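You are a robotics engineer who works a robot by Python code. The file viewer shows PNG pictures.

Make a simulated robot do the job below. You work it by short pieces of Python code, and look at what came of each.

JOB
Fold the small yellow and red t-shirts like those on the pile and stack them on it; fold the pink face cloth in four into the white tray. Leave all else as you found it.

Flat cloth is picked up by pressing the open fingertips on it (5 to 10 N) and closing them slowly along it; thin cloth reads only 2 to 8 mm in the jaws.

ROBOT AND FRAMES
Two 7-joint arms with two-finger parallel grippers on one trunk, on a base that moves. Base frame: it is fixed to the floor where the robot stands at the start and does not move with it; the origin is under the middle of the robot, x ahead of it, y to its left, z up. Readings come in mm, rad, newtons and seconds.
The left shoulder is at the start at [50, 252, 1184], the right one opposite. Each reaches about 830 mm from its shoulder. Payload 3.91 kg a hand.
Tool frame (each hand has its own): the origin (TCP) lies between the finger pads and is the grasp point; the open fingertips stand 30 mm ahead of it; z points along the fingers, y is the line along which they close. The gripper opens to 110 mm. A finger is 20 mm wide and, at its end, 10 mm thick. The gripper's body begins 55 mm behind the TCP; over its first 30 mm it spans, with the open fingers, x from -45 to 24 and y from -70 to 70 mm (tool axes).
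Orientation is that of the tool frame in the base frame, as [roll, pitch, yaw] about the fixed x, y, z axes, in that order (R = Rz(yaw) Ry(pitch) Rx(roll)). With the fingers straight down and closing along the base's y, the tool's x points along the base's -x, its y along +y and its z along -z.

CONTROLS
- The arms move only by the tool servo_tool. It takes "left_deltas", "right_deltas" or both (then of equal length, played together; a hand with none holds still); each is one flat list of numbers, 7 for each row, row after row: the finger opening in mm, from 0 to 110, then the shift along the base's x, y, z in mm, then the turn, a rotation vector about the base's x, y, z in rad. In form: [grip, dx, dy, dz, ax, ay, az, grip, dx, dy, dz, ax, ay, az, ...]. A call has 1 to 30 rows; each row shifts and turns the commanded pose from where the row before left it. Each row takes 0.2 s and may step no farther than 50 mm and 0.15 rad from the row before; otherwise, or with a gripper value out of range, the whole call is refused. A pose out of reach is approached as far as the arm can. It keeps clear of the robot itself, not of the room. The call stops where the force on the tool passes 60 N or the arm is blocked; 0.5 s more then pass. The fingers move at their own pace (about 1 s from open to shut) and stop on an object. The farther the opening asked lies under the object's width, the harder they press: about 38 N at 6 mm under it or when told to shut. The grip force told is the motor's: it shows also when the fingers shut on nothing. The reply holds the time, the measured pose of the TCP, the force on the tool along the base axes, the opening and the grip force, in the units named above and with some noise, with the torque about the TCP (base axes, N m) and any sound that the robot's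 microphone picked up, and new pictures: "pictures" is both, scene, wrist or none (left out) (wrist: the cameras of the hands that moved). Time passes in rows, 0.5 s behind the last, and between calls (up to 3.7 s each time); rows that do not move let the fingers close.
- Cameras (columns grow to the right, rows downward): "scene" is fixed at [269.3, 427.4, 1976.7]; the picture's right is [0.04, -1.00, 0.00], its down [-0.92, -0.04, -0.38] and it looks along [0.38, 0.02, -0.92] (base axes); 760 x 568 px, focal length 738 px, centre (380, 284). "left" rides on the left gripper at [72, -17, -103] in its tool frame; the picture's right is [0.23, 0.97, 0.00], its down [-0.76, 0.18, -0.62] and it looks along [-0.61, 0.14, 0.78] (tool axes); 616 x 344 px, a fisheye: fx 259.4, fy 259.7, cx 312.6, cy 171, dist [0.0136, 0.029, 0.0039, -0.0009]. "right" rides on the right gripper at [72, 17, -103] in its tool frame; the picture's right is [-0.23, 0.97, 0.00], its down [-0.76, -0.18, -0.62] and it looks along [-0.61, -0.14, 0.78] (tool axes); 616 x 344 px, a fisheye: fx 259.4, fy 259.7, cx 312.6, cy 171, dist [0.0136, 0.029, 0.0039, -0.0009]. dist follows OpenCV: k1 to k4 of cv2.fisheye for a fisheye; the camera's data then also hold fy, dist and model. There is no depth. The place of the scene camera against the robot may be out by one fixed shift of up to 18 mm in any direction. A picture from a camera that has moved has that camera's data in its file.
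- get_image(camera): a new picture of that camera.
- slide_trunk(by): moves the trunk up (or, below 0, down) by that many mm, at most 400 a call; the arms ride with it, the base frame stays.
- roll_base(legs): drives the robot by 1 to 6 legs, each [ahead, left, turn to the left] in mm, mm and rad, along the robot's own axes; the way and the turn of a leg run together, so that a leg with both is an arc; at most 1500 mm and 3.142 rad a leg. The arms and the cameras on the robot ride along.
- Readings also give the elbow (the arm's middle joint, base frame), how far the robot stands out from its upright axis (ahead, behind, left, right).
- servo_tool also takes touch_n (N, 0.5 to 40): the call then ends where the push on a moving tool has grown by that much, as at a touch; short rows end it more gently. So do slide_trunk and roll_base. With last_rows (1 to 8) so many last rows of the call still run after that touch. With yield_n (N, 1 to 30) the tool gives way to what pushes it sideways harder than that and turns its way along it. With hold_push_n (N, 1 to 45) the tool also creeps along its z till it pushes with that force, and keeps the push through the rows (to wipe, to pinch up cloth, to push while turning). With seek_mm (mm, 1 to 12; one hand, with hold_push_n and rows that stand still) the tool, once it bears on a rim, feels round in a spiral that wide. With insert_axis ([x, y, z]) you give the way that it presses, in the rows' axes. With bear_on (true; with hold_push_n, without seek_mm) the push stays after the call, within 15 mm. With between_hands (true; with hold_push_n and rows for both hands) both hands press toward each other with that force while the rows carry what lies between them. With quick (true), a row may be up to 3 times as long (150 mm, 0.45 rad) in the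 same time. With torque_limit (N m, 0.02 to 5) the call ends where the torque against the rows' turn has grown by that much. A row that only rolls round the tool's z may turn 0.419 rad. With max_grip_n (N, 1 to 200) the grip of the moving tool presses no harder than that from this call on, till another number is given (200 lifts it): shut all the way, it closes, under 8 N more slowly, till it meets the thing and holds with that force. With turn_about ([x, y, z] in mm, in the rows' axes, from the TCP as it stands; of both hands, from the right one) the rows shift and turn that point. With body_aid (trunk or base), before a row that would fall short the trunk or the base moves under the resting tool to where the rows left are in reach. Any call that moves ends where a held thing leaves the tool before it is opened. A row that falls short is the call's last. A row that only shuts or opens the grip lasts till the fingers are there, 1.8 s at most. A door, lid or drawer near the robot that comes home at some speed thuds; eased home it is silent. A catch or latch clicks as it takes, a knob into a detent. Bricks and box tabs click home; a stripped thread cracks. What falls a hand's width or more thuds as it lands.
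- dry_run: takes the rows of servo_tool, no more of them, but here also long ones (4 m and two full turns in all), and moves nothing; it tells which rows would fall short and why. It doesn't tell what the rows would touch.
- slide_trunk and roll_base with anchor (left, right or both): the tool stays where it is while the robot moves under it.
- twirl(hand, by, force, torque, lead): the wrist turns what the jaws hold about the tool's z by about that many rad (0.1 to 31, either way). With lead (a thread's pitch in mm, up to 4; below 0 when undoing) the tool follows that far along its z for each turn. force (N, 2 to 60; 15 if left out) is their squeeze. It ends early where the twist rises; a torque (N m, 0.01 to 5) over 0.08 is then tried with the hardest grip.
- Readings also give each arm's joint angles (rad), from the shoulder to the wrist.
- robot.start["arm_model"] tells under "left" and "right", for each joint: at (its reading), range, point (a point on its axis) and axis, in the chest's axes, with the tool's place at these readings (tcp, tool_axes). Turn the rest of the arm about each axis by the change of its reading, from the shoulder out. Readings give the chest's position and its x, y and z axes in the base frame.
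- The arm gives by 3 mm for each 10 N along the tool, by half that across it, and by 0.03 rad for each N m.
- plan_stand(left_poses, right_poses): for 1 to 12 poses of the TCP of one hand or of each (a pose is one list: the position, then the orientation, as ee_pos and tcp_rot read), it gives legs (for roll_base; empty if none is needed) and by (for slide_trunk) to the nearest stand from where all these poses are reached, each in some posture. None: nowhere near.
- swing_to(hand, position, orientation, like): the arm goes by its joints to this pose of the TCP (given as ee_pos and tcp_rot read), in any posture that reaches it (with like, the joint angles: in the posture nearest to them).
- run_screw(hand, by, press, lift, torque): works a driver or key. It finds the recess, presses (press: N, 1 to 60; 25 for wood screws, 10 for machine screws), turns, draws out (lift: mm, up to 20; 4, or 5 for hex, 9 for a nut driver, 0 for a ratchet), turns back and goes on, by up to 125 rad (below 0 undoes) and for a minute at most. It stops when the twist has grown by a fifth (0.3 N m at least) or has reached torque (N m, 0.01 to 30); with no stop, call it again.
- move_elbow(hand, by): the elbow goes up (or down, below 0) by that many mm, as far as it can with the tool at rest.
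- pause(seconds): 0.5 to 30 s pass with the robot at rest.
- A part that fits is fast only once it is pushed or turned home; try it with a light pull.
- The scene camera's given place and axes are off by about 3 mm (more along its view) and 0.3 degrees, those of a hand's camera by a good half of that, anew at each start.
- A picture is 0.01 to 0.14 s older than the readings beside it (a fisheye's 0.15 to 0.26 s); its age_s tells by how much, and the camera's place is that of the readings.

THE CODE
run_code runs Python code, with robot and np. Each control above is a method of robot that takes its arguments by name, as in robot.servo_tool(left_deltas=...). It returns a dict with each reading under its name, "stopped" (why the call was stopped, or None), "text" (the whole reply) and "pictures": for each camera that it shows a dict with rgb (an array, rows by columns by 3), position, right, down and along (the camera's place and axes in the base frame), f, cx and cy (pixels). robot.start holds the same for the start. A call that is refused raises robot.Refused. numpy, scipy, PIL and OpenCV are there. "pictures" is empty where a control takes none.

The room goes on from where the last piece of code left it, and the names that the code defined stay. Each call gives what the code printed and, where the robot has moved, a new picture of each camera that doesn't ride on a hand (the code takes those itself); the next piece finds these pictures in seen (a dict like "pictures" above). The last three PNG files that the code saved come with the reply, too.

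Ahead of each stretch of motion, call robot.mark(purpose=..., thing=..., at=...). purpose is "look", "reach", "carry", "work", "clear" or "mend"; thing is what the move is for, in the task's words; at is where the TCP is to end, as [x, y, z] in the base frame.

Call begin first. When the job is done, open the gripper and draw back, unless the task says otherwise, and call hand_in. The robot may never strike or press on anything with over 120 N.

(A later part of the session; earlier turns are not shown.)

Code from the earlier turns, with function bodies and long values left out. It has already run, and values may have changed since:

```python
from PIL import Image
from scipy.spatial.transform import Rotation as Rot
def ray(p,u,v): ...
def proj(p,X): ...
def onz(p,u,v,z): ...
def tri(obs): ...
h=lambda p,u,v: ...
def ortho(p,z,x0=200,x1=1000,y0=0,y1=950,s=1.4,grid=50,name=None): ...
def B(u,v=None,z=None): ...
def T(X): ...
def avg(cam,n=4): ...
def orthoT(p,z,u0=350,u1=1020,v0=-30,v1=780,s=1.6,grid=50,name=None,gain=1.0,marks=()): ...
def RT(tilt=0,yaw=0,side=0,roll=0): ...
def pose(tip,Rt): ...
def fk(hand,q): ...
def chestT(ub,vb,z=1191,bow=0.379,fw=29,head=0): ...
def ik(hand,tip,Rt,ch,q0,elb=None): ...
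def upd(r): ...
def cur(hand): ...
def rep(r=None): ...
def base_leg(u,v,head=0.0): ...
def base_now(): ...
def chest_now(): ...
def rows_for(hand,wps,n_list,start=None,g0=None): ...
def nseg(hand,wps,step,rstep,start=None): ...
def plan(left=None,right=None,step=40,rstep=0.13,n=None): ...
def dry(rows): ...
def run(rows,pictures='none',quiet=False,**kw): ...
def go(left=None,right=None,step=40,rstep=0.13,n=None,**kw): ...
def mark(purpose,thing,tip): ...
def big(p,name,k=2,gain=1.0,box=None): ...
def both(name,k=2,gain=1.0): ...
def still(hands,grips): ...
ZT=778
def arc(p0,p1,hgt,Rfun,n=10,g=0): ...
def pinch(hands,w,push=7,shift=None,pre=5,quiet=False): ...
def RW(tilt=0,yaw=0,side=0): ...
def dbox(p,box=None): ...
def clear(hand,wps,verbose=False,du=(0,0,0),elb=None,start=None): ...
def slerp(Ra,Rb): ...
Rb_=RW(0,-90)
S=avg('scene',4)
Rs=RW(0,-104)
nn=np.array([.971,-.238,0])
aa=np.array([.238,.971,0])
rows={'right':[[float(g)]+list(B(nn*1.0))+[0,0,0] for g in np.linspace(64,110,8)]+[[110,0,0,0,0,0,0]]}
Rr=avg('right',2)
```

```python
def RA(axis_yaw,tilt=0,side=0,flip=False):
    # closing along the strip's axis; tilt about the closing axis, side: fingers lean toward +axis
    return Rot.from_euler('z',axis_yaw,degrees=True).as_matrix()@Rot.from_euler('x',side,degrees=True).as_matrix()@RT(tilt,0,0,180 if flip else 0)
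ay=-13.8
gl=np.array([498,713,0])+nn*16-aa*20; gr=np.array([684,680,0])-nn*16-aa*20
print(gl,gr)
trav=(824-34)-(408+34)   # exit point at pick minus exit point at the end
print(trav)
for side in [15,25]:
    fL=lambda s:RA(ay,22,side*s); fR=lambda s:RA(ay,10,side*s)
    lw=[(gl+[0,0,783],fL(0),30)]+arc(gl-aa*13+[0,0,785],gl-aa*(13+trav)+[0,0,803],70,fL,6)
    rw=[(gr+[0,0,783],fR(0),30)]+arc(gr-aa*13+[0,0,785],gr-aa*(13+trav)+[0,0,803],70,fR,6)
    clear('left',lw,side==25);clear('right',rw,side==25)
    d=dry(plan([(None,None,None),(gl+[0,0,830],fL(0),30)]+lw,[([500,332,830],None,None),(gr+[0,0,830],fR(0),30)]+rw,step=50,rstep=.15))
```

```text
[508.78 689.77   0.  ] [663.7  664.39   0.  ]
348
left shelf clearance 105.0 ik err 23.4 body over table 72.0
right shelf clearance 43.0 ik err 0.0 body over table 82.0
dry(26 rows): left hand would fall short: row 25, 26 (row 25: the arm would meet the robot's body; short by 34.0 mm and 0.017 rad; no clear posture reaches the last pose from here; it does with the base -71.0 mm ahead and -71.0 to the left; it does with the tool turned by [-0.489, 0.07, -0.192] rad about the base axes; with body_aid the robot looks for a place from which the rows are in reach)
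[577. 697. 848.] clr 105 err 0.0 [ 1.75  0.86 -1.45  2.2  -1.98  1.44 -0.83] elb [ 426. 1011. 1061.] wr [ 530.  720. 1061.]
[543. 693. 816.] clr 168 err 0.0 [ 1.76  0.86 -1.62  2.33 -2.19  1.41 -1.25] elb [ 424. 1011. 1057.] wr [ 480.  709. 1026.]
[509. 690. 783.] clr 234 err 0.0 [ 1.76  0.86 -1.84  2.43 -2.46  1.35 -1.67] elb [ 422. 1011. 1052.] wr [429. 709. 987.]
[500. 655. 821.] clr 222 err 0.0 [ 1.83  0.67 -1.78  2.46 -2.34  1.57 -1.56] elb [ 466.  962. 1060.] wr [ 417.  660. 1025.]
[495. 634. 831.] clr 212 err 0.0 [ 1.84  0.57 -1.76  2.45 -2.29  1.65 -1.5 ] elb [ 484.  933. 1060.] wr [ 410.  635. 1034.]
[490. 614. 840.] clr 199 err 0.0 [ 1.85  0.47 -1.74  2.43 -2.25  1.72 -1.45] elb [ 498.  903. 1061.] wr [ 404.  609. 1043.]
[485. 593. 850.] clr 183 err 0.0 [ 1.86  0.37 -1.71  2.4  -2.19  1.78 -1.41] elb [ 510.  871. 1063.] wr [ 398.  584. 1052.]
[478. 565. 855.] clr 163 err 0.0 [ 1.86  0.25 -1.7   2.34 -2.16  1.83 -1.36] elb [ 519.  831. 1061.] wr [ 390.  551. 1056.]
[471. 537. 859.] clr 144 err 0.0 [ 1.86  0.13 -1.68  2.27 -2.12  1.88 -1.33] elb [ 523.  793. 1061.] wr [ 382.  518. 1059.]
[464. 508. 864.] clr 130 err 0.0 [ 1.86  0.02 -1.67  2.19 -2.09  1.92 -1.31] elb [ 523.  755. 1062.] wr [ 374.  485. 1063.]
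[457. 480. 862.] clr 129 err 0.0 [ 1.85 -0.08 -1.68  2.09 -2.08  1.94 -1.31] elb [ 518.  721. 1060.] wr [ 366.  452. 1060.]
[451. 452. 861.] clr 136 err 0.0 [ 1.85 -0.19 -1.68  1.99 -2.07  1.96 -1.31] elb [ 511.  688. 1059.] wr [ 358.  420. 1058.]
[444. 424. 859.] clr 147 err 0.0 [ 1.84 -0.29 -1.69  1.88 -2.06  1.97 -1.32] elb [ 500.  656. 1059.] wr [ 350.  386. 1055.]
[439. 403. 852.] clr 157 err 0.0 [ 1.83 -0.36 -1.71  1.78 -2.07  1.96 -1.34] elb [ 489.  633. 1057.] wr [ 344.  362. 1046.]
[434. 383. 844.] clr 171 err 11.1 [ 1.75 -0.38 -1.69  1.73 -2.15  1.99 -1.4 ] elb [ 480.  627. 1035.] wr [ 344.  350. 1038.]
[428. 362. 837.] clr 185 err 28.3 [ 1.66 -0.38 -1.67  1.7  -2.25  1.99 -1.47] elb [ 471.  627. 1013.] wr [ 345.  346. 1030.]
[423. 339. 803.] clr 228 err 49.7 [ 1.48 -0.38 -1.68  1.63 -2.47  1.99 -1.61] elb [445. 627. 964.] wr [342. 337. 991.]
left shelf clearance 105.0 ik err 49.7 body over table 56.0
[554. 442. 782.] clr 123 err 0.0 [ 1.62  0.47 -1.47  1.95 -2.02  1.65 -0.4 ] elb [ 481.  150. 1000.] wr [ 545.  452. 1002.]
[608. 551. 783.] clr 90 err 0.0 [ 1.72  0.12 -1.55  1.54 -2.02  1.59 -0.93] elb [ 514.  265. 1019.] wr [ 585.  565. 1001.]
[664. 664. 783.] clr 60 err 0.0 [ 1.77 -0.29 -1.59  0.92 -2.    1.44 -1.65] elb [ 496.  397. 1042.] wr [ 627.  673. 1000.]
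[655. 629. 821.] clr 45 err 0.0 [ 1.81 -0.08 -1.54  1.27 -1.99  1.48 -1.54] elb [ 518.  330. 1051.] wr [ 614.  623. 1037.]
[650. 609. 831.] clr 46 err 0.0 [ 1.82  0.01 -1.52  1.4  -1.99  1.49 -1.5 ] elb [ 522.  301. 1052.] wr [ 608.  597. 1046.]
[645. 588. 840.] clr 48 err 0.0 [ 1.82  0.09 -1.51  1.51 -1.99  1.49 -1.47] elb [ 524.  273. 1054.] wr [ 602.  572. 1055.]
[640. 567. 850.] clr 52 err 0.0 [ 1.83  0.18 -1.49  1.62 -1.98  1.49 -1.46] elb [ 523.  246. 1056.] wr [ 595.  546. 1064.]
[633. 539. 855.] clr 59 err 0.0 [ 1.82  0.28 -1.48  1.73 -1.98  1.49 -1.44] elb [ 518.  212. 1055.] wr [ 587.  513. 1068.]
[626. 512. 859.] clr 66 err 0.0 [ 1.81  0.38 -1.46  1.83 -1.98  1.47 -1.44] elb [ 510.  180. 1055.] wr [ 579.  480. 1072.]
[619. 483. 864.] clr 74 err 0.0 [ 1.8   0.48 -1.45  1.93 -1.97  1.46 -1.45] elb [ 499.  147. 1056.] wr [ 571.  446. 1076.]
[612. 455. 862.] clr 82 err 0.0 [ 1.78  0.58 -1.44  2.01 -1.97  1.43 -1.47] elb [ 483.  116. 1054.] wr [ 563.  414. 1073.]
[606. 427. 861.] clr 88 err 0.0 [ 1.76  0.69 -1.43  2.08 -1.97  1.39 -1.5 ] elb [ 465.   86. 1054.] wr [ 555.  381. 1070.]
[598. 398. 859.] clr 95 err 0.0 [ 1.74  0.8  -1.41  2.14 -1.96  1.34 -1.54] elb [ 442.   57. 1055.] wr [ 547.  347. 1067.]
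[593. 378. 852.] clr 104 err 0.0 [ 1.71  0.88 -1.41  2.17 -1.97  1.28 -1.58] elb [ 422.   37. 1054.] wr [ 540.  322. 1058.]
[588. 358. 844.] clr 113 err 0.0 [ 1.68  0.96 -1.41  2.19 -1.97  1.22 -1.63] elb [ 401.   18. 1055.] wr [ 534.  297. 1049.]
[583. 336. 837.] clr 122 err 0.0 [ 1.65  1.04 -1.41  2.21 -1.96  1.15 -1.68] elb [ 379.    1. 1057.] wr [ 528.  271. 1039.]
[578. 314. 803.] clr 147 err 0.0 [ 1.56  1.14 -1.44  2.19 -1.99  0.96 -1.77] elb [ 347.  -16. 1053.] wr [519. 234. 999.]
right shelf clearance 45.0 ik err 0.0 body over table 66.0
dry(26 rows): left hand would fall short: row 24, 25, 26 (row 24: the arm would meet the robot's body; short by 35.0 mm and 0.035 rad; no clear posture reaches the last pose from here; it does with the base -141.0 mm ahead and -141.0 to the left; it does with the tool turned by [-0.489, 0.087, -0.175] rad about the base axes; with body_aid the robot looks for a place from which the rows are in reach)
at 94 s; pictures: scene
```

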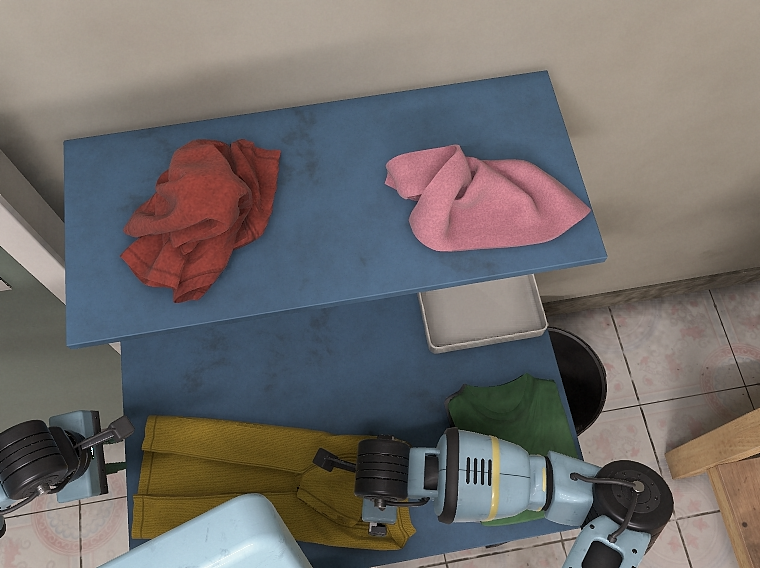

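```python
fL=lambda s:RA(ay,13,25*s); fR=lambda s:RA(ay,9,25*s)
mark('reach','yellow t-shirt',gr+[0,0,825])
r=go(left=[([600,702,875],None,30),(gl+[0,0,825],fL(0),30)],right=[([500,333,830],None,110),(gr+[0,0,825],fR(0),30)],step=40)
S=avg('scene',3);L=avg('left',2);Rr=avg('right',2);both('w.png',gain=1.3)
a=orthoT(L,ZT+8,gain=1.4,u0=440,u1=720,v0=600,v1=760,s=3.5,grid=20);b=orthoT(Rr,ZT+8,gain=1.4,u0=440,u1=720,v0=600,v1=760,s=3.5,grid=20)
def hcat(ims,name):
    I=Image.new('RGB',(sum(i.width for i in ims),max(i.height for i in ims)));x=0
    for i in ims: I.paste(i,(x,0));x+=i.width
    I.save(name)
hcat([a,b],'a.png')
orthoT(S,ZT+6,gain=1.7,u0=380,u1=720,v0=220,v1=760,s=2.6,name='b.png',grid=20)
```

```text
stopped: None | t 97.6 | []
left tip [508.4 689.3 825.2] z [ 0.23 -0.06 -0.97] y [ 0.24  0.97 -0.  ] F [-0.   0.3  0. ] w 31.1 gf 0.1 elb [ 429. 1009. 1065.] q [ 1.8   0.85 -1.65  2.4  -2.11  1.46 -1.8 ]
right tip [663.1 664.3 824.4] z [ 0.15 -0.04 -0.99] y [ 0.24  0.97 -0.  ] F [-0.2  0.2 -0.2] w 30.3 gf 0.1 elb [ 504.  392. 1064.] q [ 1.84 -0.27 -1.55  0.96 -1.93  1.5  -1.65]
["left joints allow a turn about the tool's z of: [1.571, -5.236]", "right joints allow a turn about the tool's z of: [3.665, -1.222]"]
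at 98 s; pictures: scene, w.png, a.png, b.png
```

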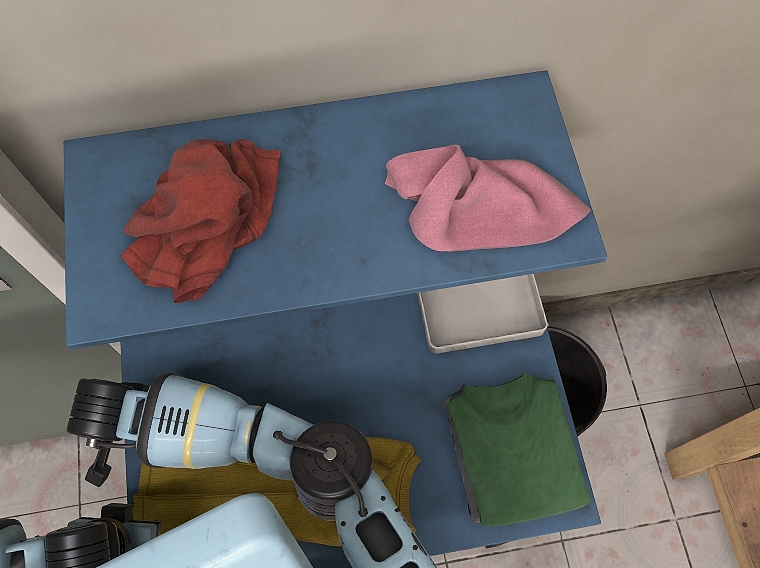

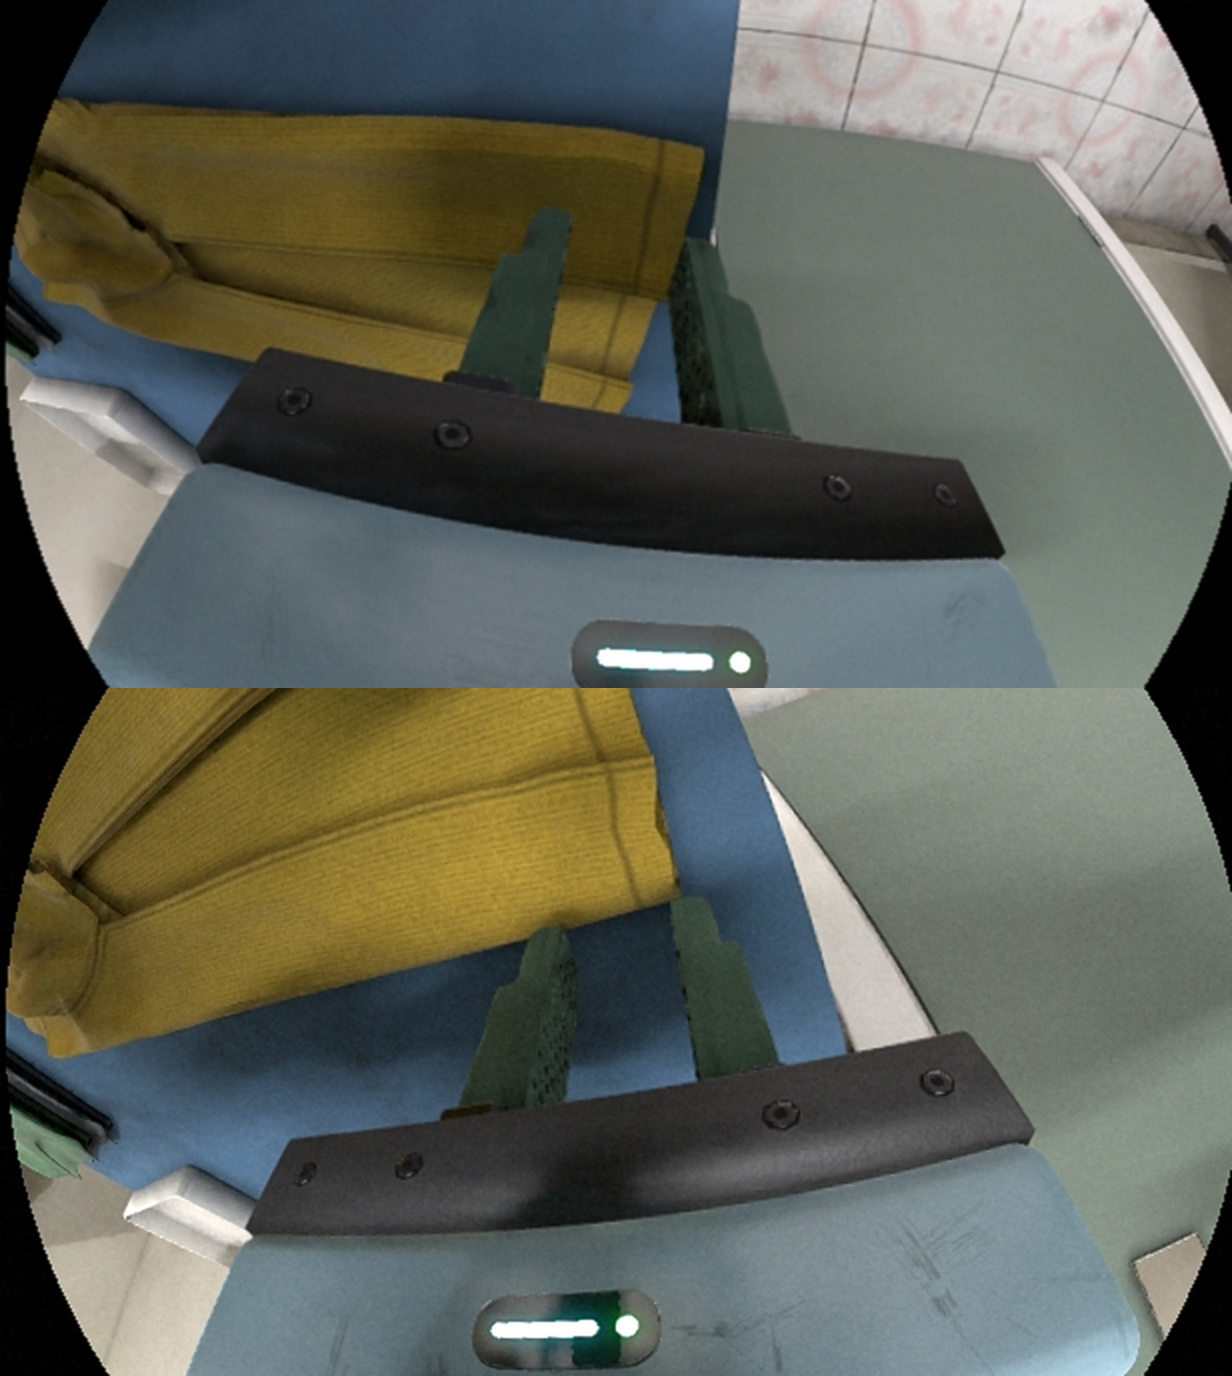

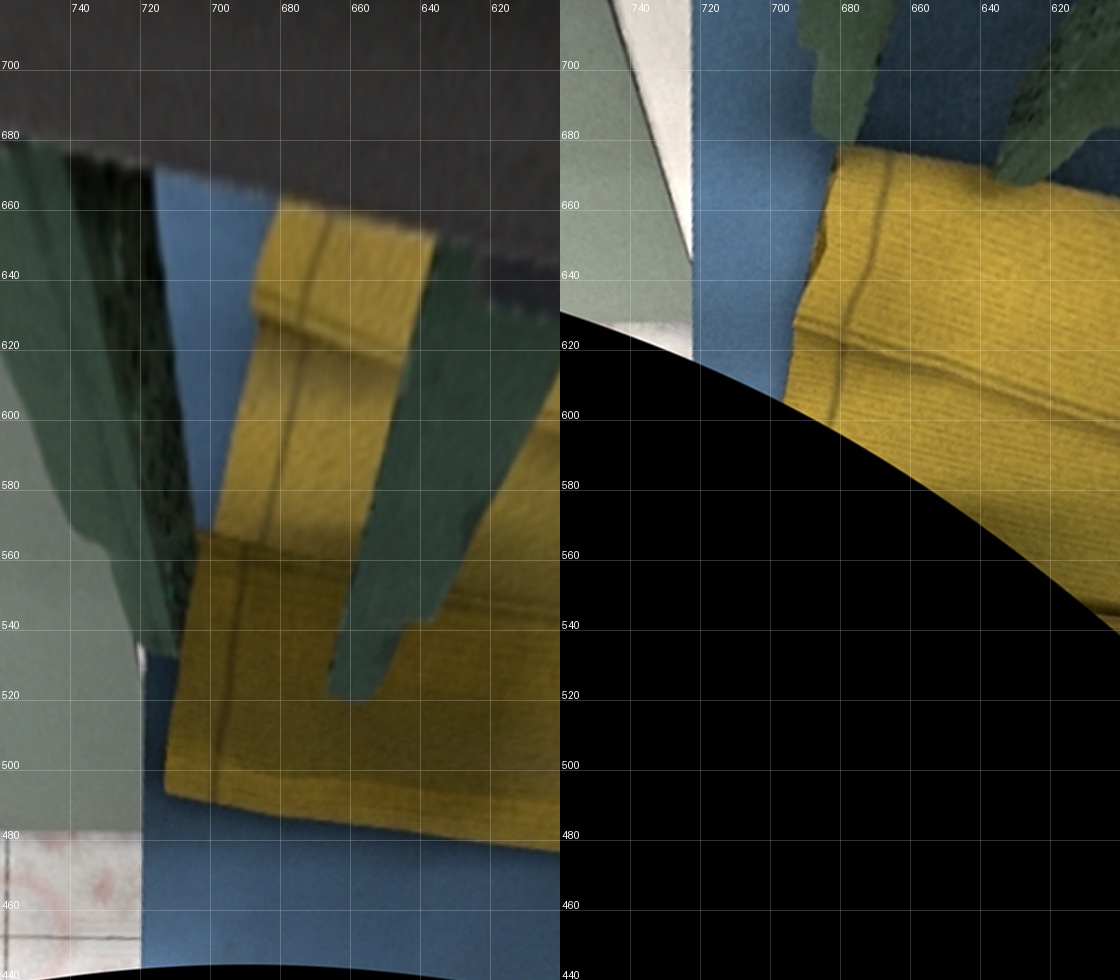

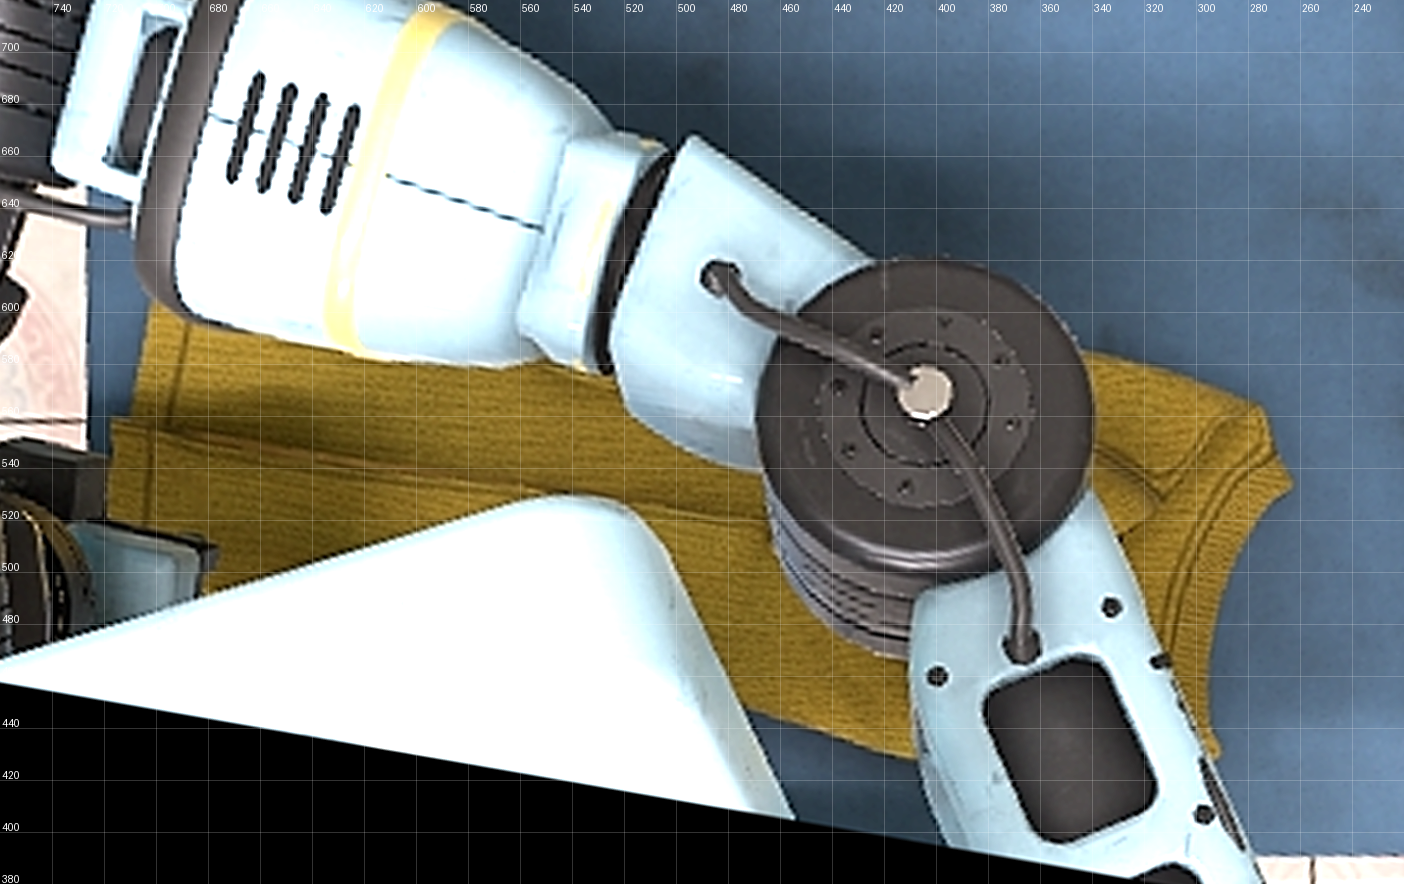

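```python
gl=np.array([494,713,0])+nn*22-aa*20; gr=np.array([679,681,0])-nn*18-aa*19
mark('reach','yellow t-shirt',gr+[0,0,782])
r=go(left=[(gl+[0,0,787],fL(0),30)],right=[(gr+[0,0,787],fR(0),30)],quiet=True)
r=pinch(['left','right'],30,shift={'left':-aa,'right':-aa},pre=6)
L=avg('left',1);Rr=avg('right',1);both('w.png',gain=1.3)
```

```text
["left joints allow a turn about the tool's z of: [1.571, -5.411]", "right joints allow a turn about the tool's z of: [3.491, -1.396]"]
stopped: None | t 101.4 | []
left tip [509.  676.3 782.8] z [ 0.22 -0.05 -0.97] y [0.23 0.97 0.  ] F [0.7 2.3 6.9] w 2.2 gf 38.1 elb [ 437.  992. 1042.] q [ 1.72  0.78 -1.72  2.33 -2.22  1.42 -1.77]
right tip [655.7 656.  780.6] z [ 0.16 -0.03 -0.99] y [0.24 0.97 0.01] F [-0.8  2.   7.3] w 2.2 gf 38.2 elb [ 501.  381. 1041.] q [ 1.77 -0.23 -1.61  1.01 -1.98  1.43 -1.62]
["left joints allow a turn about the tool's z of: [1.745, -5.411]", "right joints allow a turn about the tool's z of: [4.363, -1.396]"]
at 101 s; pictures: scene, w.png
```

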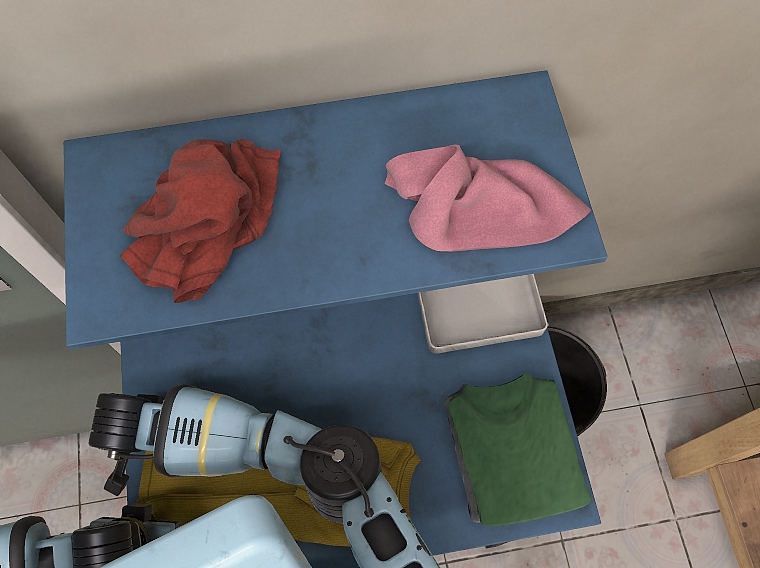

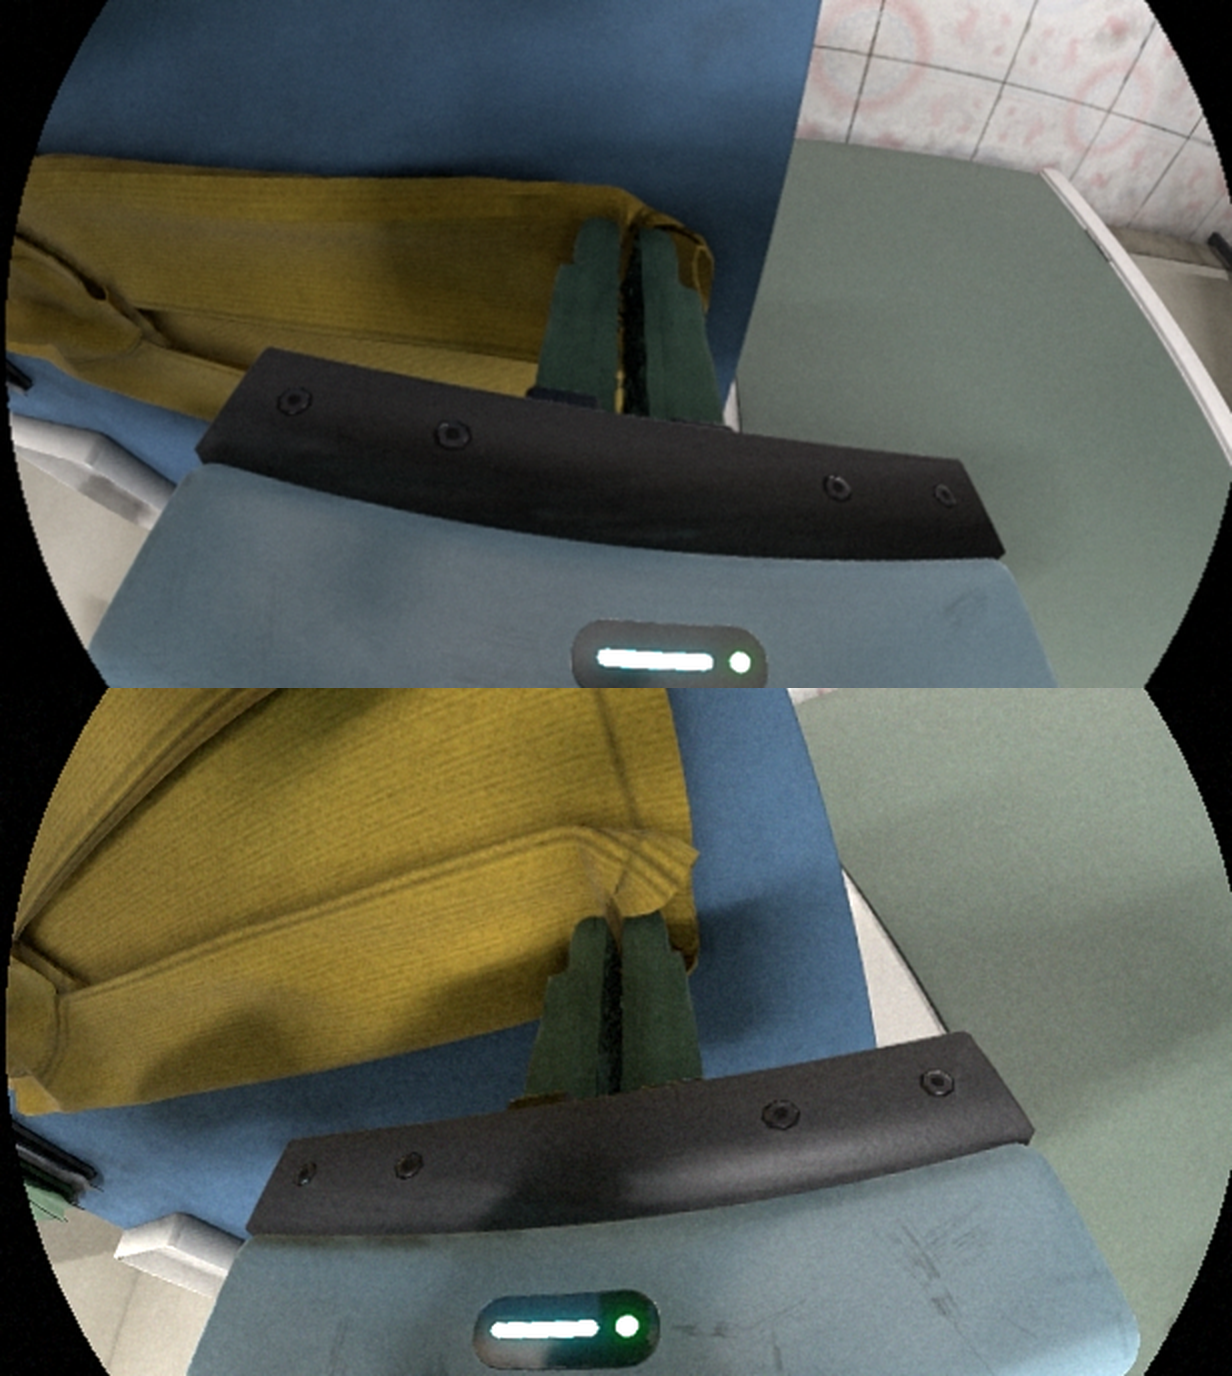

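```python
pl0=cur('left')[0];pr0=cur('right')[0]
mark('work','yellow t-shirt',pr0-aa*10+[0,0,40])
r=go(left=[(pl0-aa*10+[0,0,40],fL(0.1),0)],right=[(pr0-aa*10+[0,0,40],fR(0.1),0)],step=12)
L=avg('left',2);Rr=avg('right',2);both('w.png',gain=1.5)
```

```text
stopped: None | t 102.6 | []
left tip [506.6 665.9 820.7] z [ 0.22 -0.01 -0.97] y [0.24 0.97 0.05] F [-0.   0.3 -0.6] w 1.9 gf 38.1 elb [ 456.  976. 1059.] q [ 1.8   0.72 -1.67  2.37 -2.12  1.54 -1.72]
right tip [654.4 644.3 817.7] z [ 0.15 -0.01 -0.99] y [0.24 0.97 0.03] F [-0.2  0.6 -0.5] w 2.2 gf 38.3 elb [ 514.  357. 1057.] q [ 1.83 -0.16 -1.56  1.14 -1.94  1.49 -1.58]
["left joints allow a turn about the tool's z of: [1.745, -5.061]", "right joints allow a turn about the tool's z of: [4.887, -1.396]"]
at 103 s; pictures: scene, w.png
```

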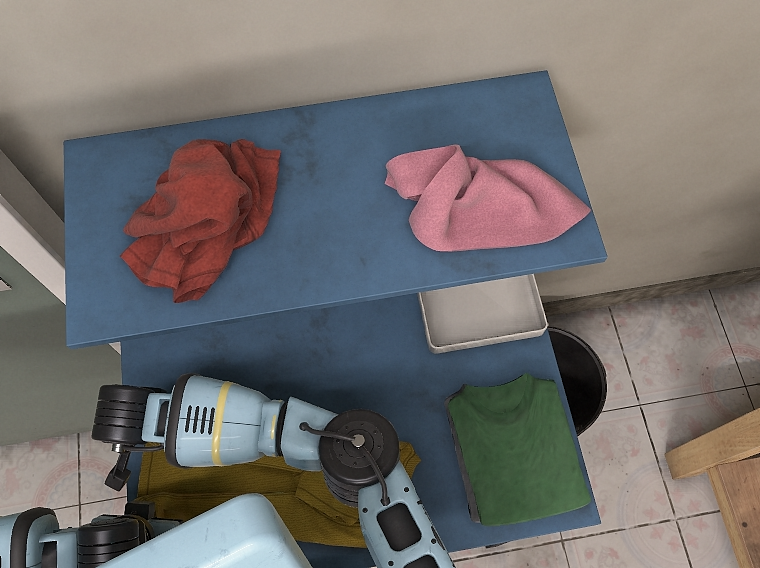

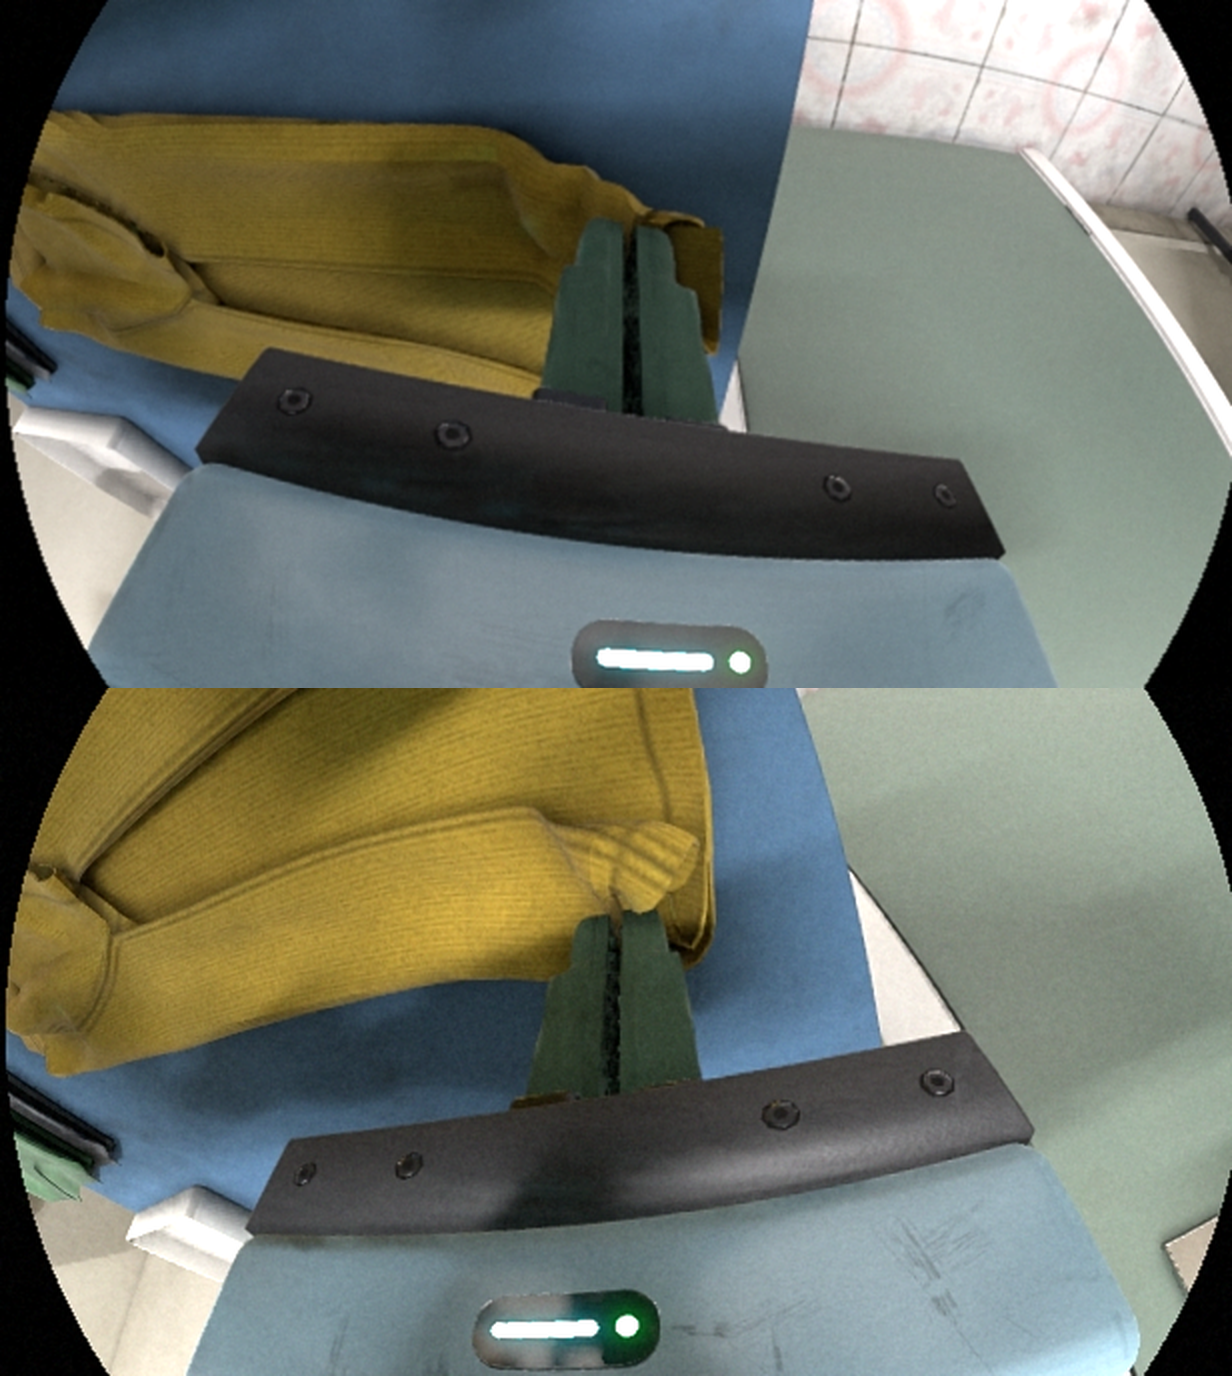

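```python
mark('mend','yellow t-shirt',gr+[0,0,784])
r=go(left=[(pl0+[0,0,3],fL(0),0)],right=[(pr0+[0,0,4],fR(0),0)],step=14,quiet=True)
rows={h_:[[float(g)]+list(B(aa*d))+[0,0,0] for g,d in [(12,4),(18,3),(24,3),(30,3),(30,0)]] for h_ in ['left','right']}
r=run(rows,quiet=True)
gl2=gl-aa*16; gr2=gr-aa*17
r=go(left=[(gl+[0,0,800],fL(0),30),(gl2+[0,0,803],fL(0),46)],right=[(gr+[0,0,800],fR(0),30),(gr2+[0,0,803],fR(0),46)],step=20)
L=avg('left',2);Rr=avg('right',2);both('w.png',gain=1.5)
a=orthoT(L,ZT+8,gain=1.7,u0=440,u1=720,v0=600,v1=760,s=3.5,grid=20);b=orthoT(Rr,ZT+8,gain=1.4,u0=440,u1=720,v0=600,v1=760,s=3.5,grid=20);hcat([a,b],'a.png')
```

```text
["left joints allow a turn about the tool's z of: [1.745, -5.411]", "right joints allow a turn about the tool's z of: [4.363, -1.396]"]
["left joints allow a turn about the tool's z of: [1.571, -5.411]", "right joints allow a turn about the tool's z of: [3.142, -1.222]"]
stopped: None | t 106.1 | []
left tip [506.8 672.3 803.4] z [ 0.21 -0.06 -0.98] y [ 0.24  0.97 -0.  ] F [0.1 0.1 0.2] w 45.9 gf 0.0 elb [ 440.  992. 1049.] q [ 1.75  0.78 -1.67  2.36 -2.16  1.46 -1.76]
right tip [653.  649.8 803.3] z [ 0.15 -0.04 -0.99] y [0.24 0.97 0.  ] F [-0.2  0.4 -0.2] w 46.2 gf 0.1 elb [ 509.  372. 1054.] q [ 1.81 -0.21 -1.59  1.07 -1.95  1.48 -1.59]
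["left joints allow a turn about the tool's z of: [1.745, -5.236]", "right joints allow a turn about the tool's z of: [4.538, -1.396]"]
at 106 s; pictures: scene, w.png, a.png
```

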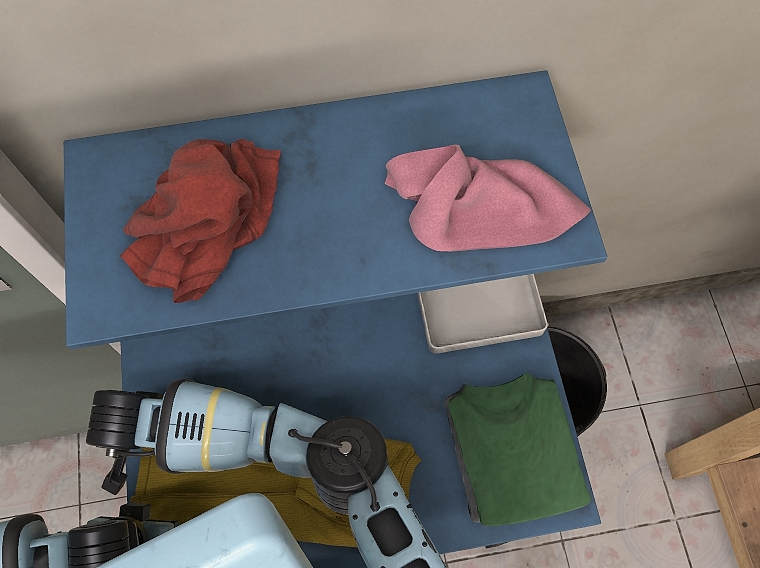

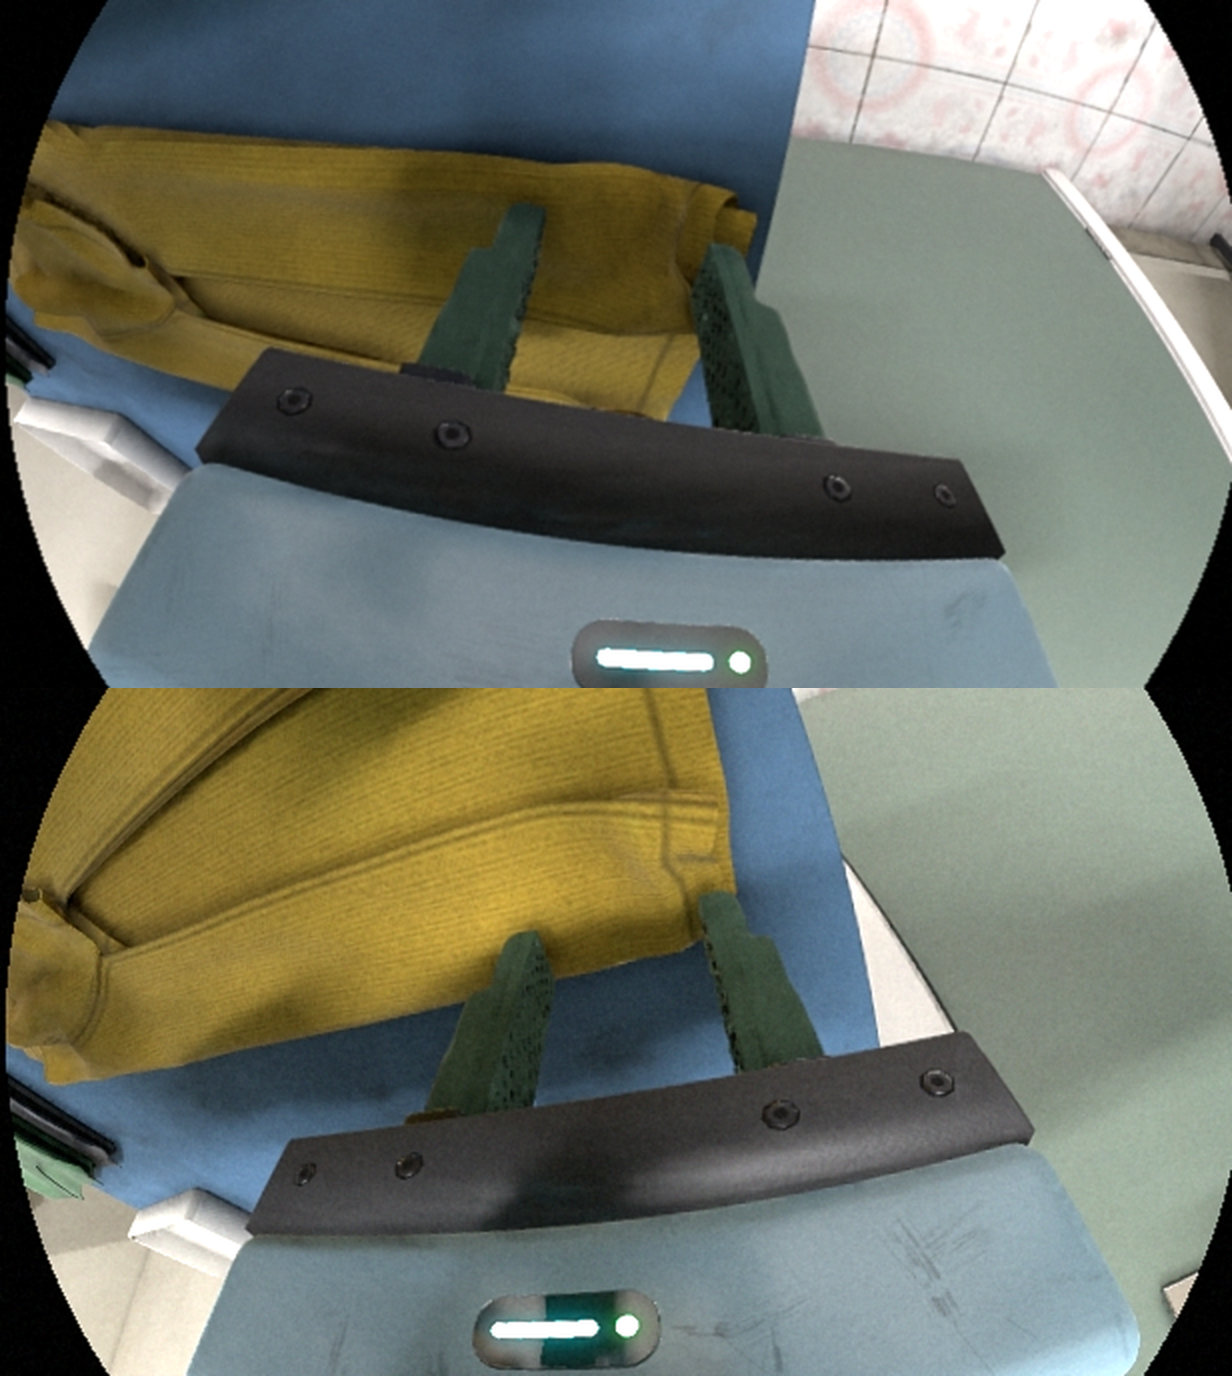

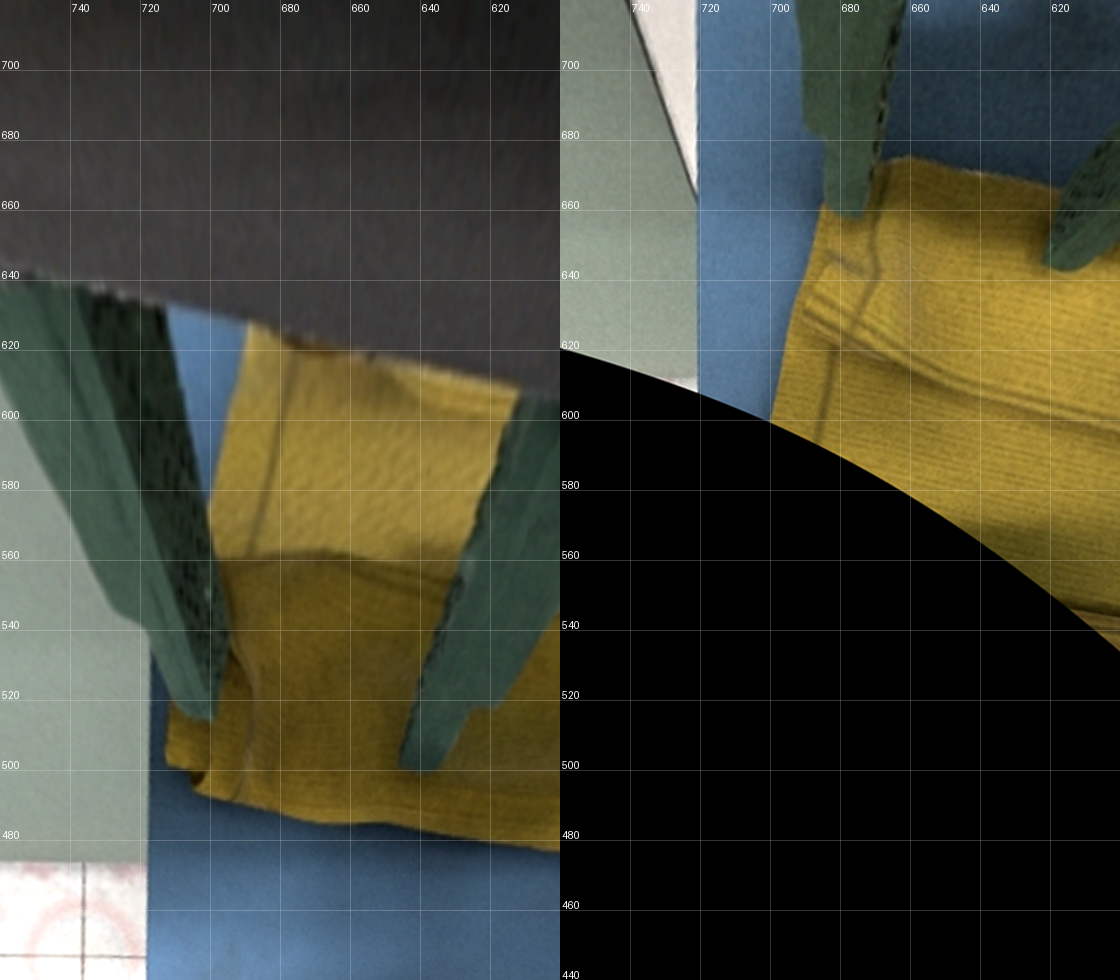

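```python
def NA(n_,a_,z): return nn*n_+aa*a_+np.array([0,0,z])
RLp=RA(ay,3,-3);RRp=RA(ay,4,-3)
mark('reach','yellow t-shirt',NA(488,803,781))
r=go(left=[(NA(321,793,800),RLp,46),(NA(321,793,786),RLp,46)],right=[(NA(488,803,800),RRp,46),(NA(488,803,785),RRp,46)],step=20,quiet=True)
r=pinch(['left','right'],46,push=9,shift={'left':-aa,'right':-aa},pre=6)
L=avg('left',2);Rr=avg('right',2);both('w.png',gain=1.6)
```

```text
["right hand out of reach, approached as far as the arm can: row 2 (row 2: the arm would meet the robot's body; short by 7.0 mm and 0.035 rad)", "left joints allow a turn about the tool's z of: [1.047, -5.236]", "right joints allow a turn about the tool's z of: [2.967, -1.222]"]
stopped: None | t 110.5 | []
left tip [497.5 671.7 780.2] z [ 0.05 -0.06 -1.  ] y [ 0.24  0.97 -0.05] F [0.8 2.1 8.1] w 5.5 gf 7.9 elb [ 440.  987. 1040.] q [ 1.71  0.77 -1.66  2.25 -2.01  1.41 -1.87]
right tip [658.1 640.3 779.8] z [ 0.09 -0.05 -0.99] y [ 0.23  0.97 -0.03] F [0.  2.5 8.3] w 7.0 gf 11.0 elb [ 504.  378. 1043.] q [ 1.78 -0.22 -1.6   0.96 -1.91  1.46 -1.69]
["left joints allow a turn about the tool's z of: [1.222, -5.236]", "right joints allow a turn about the tool's z of: [4.887, -1.222]"]
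at 111 s; pictures: scene, w.png
```

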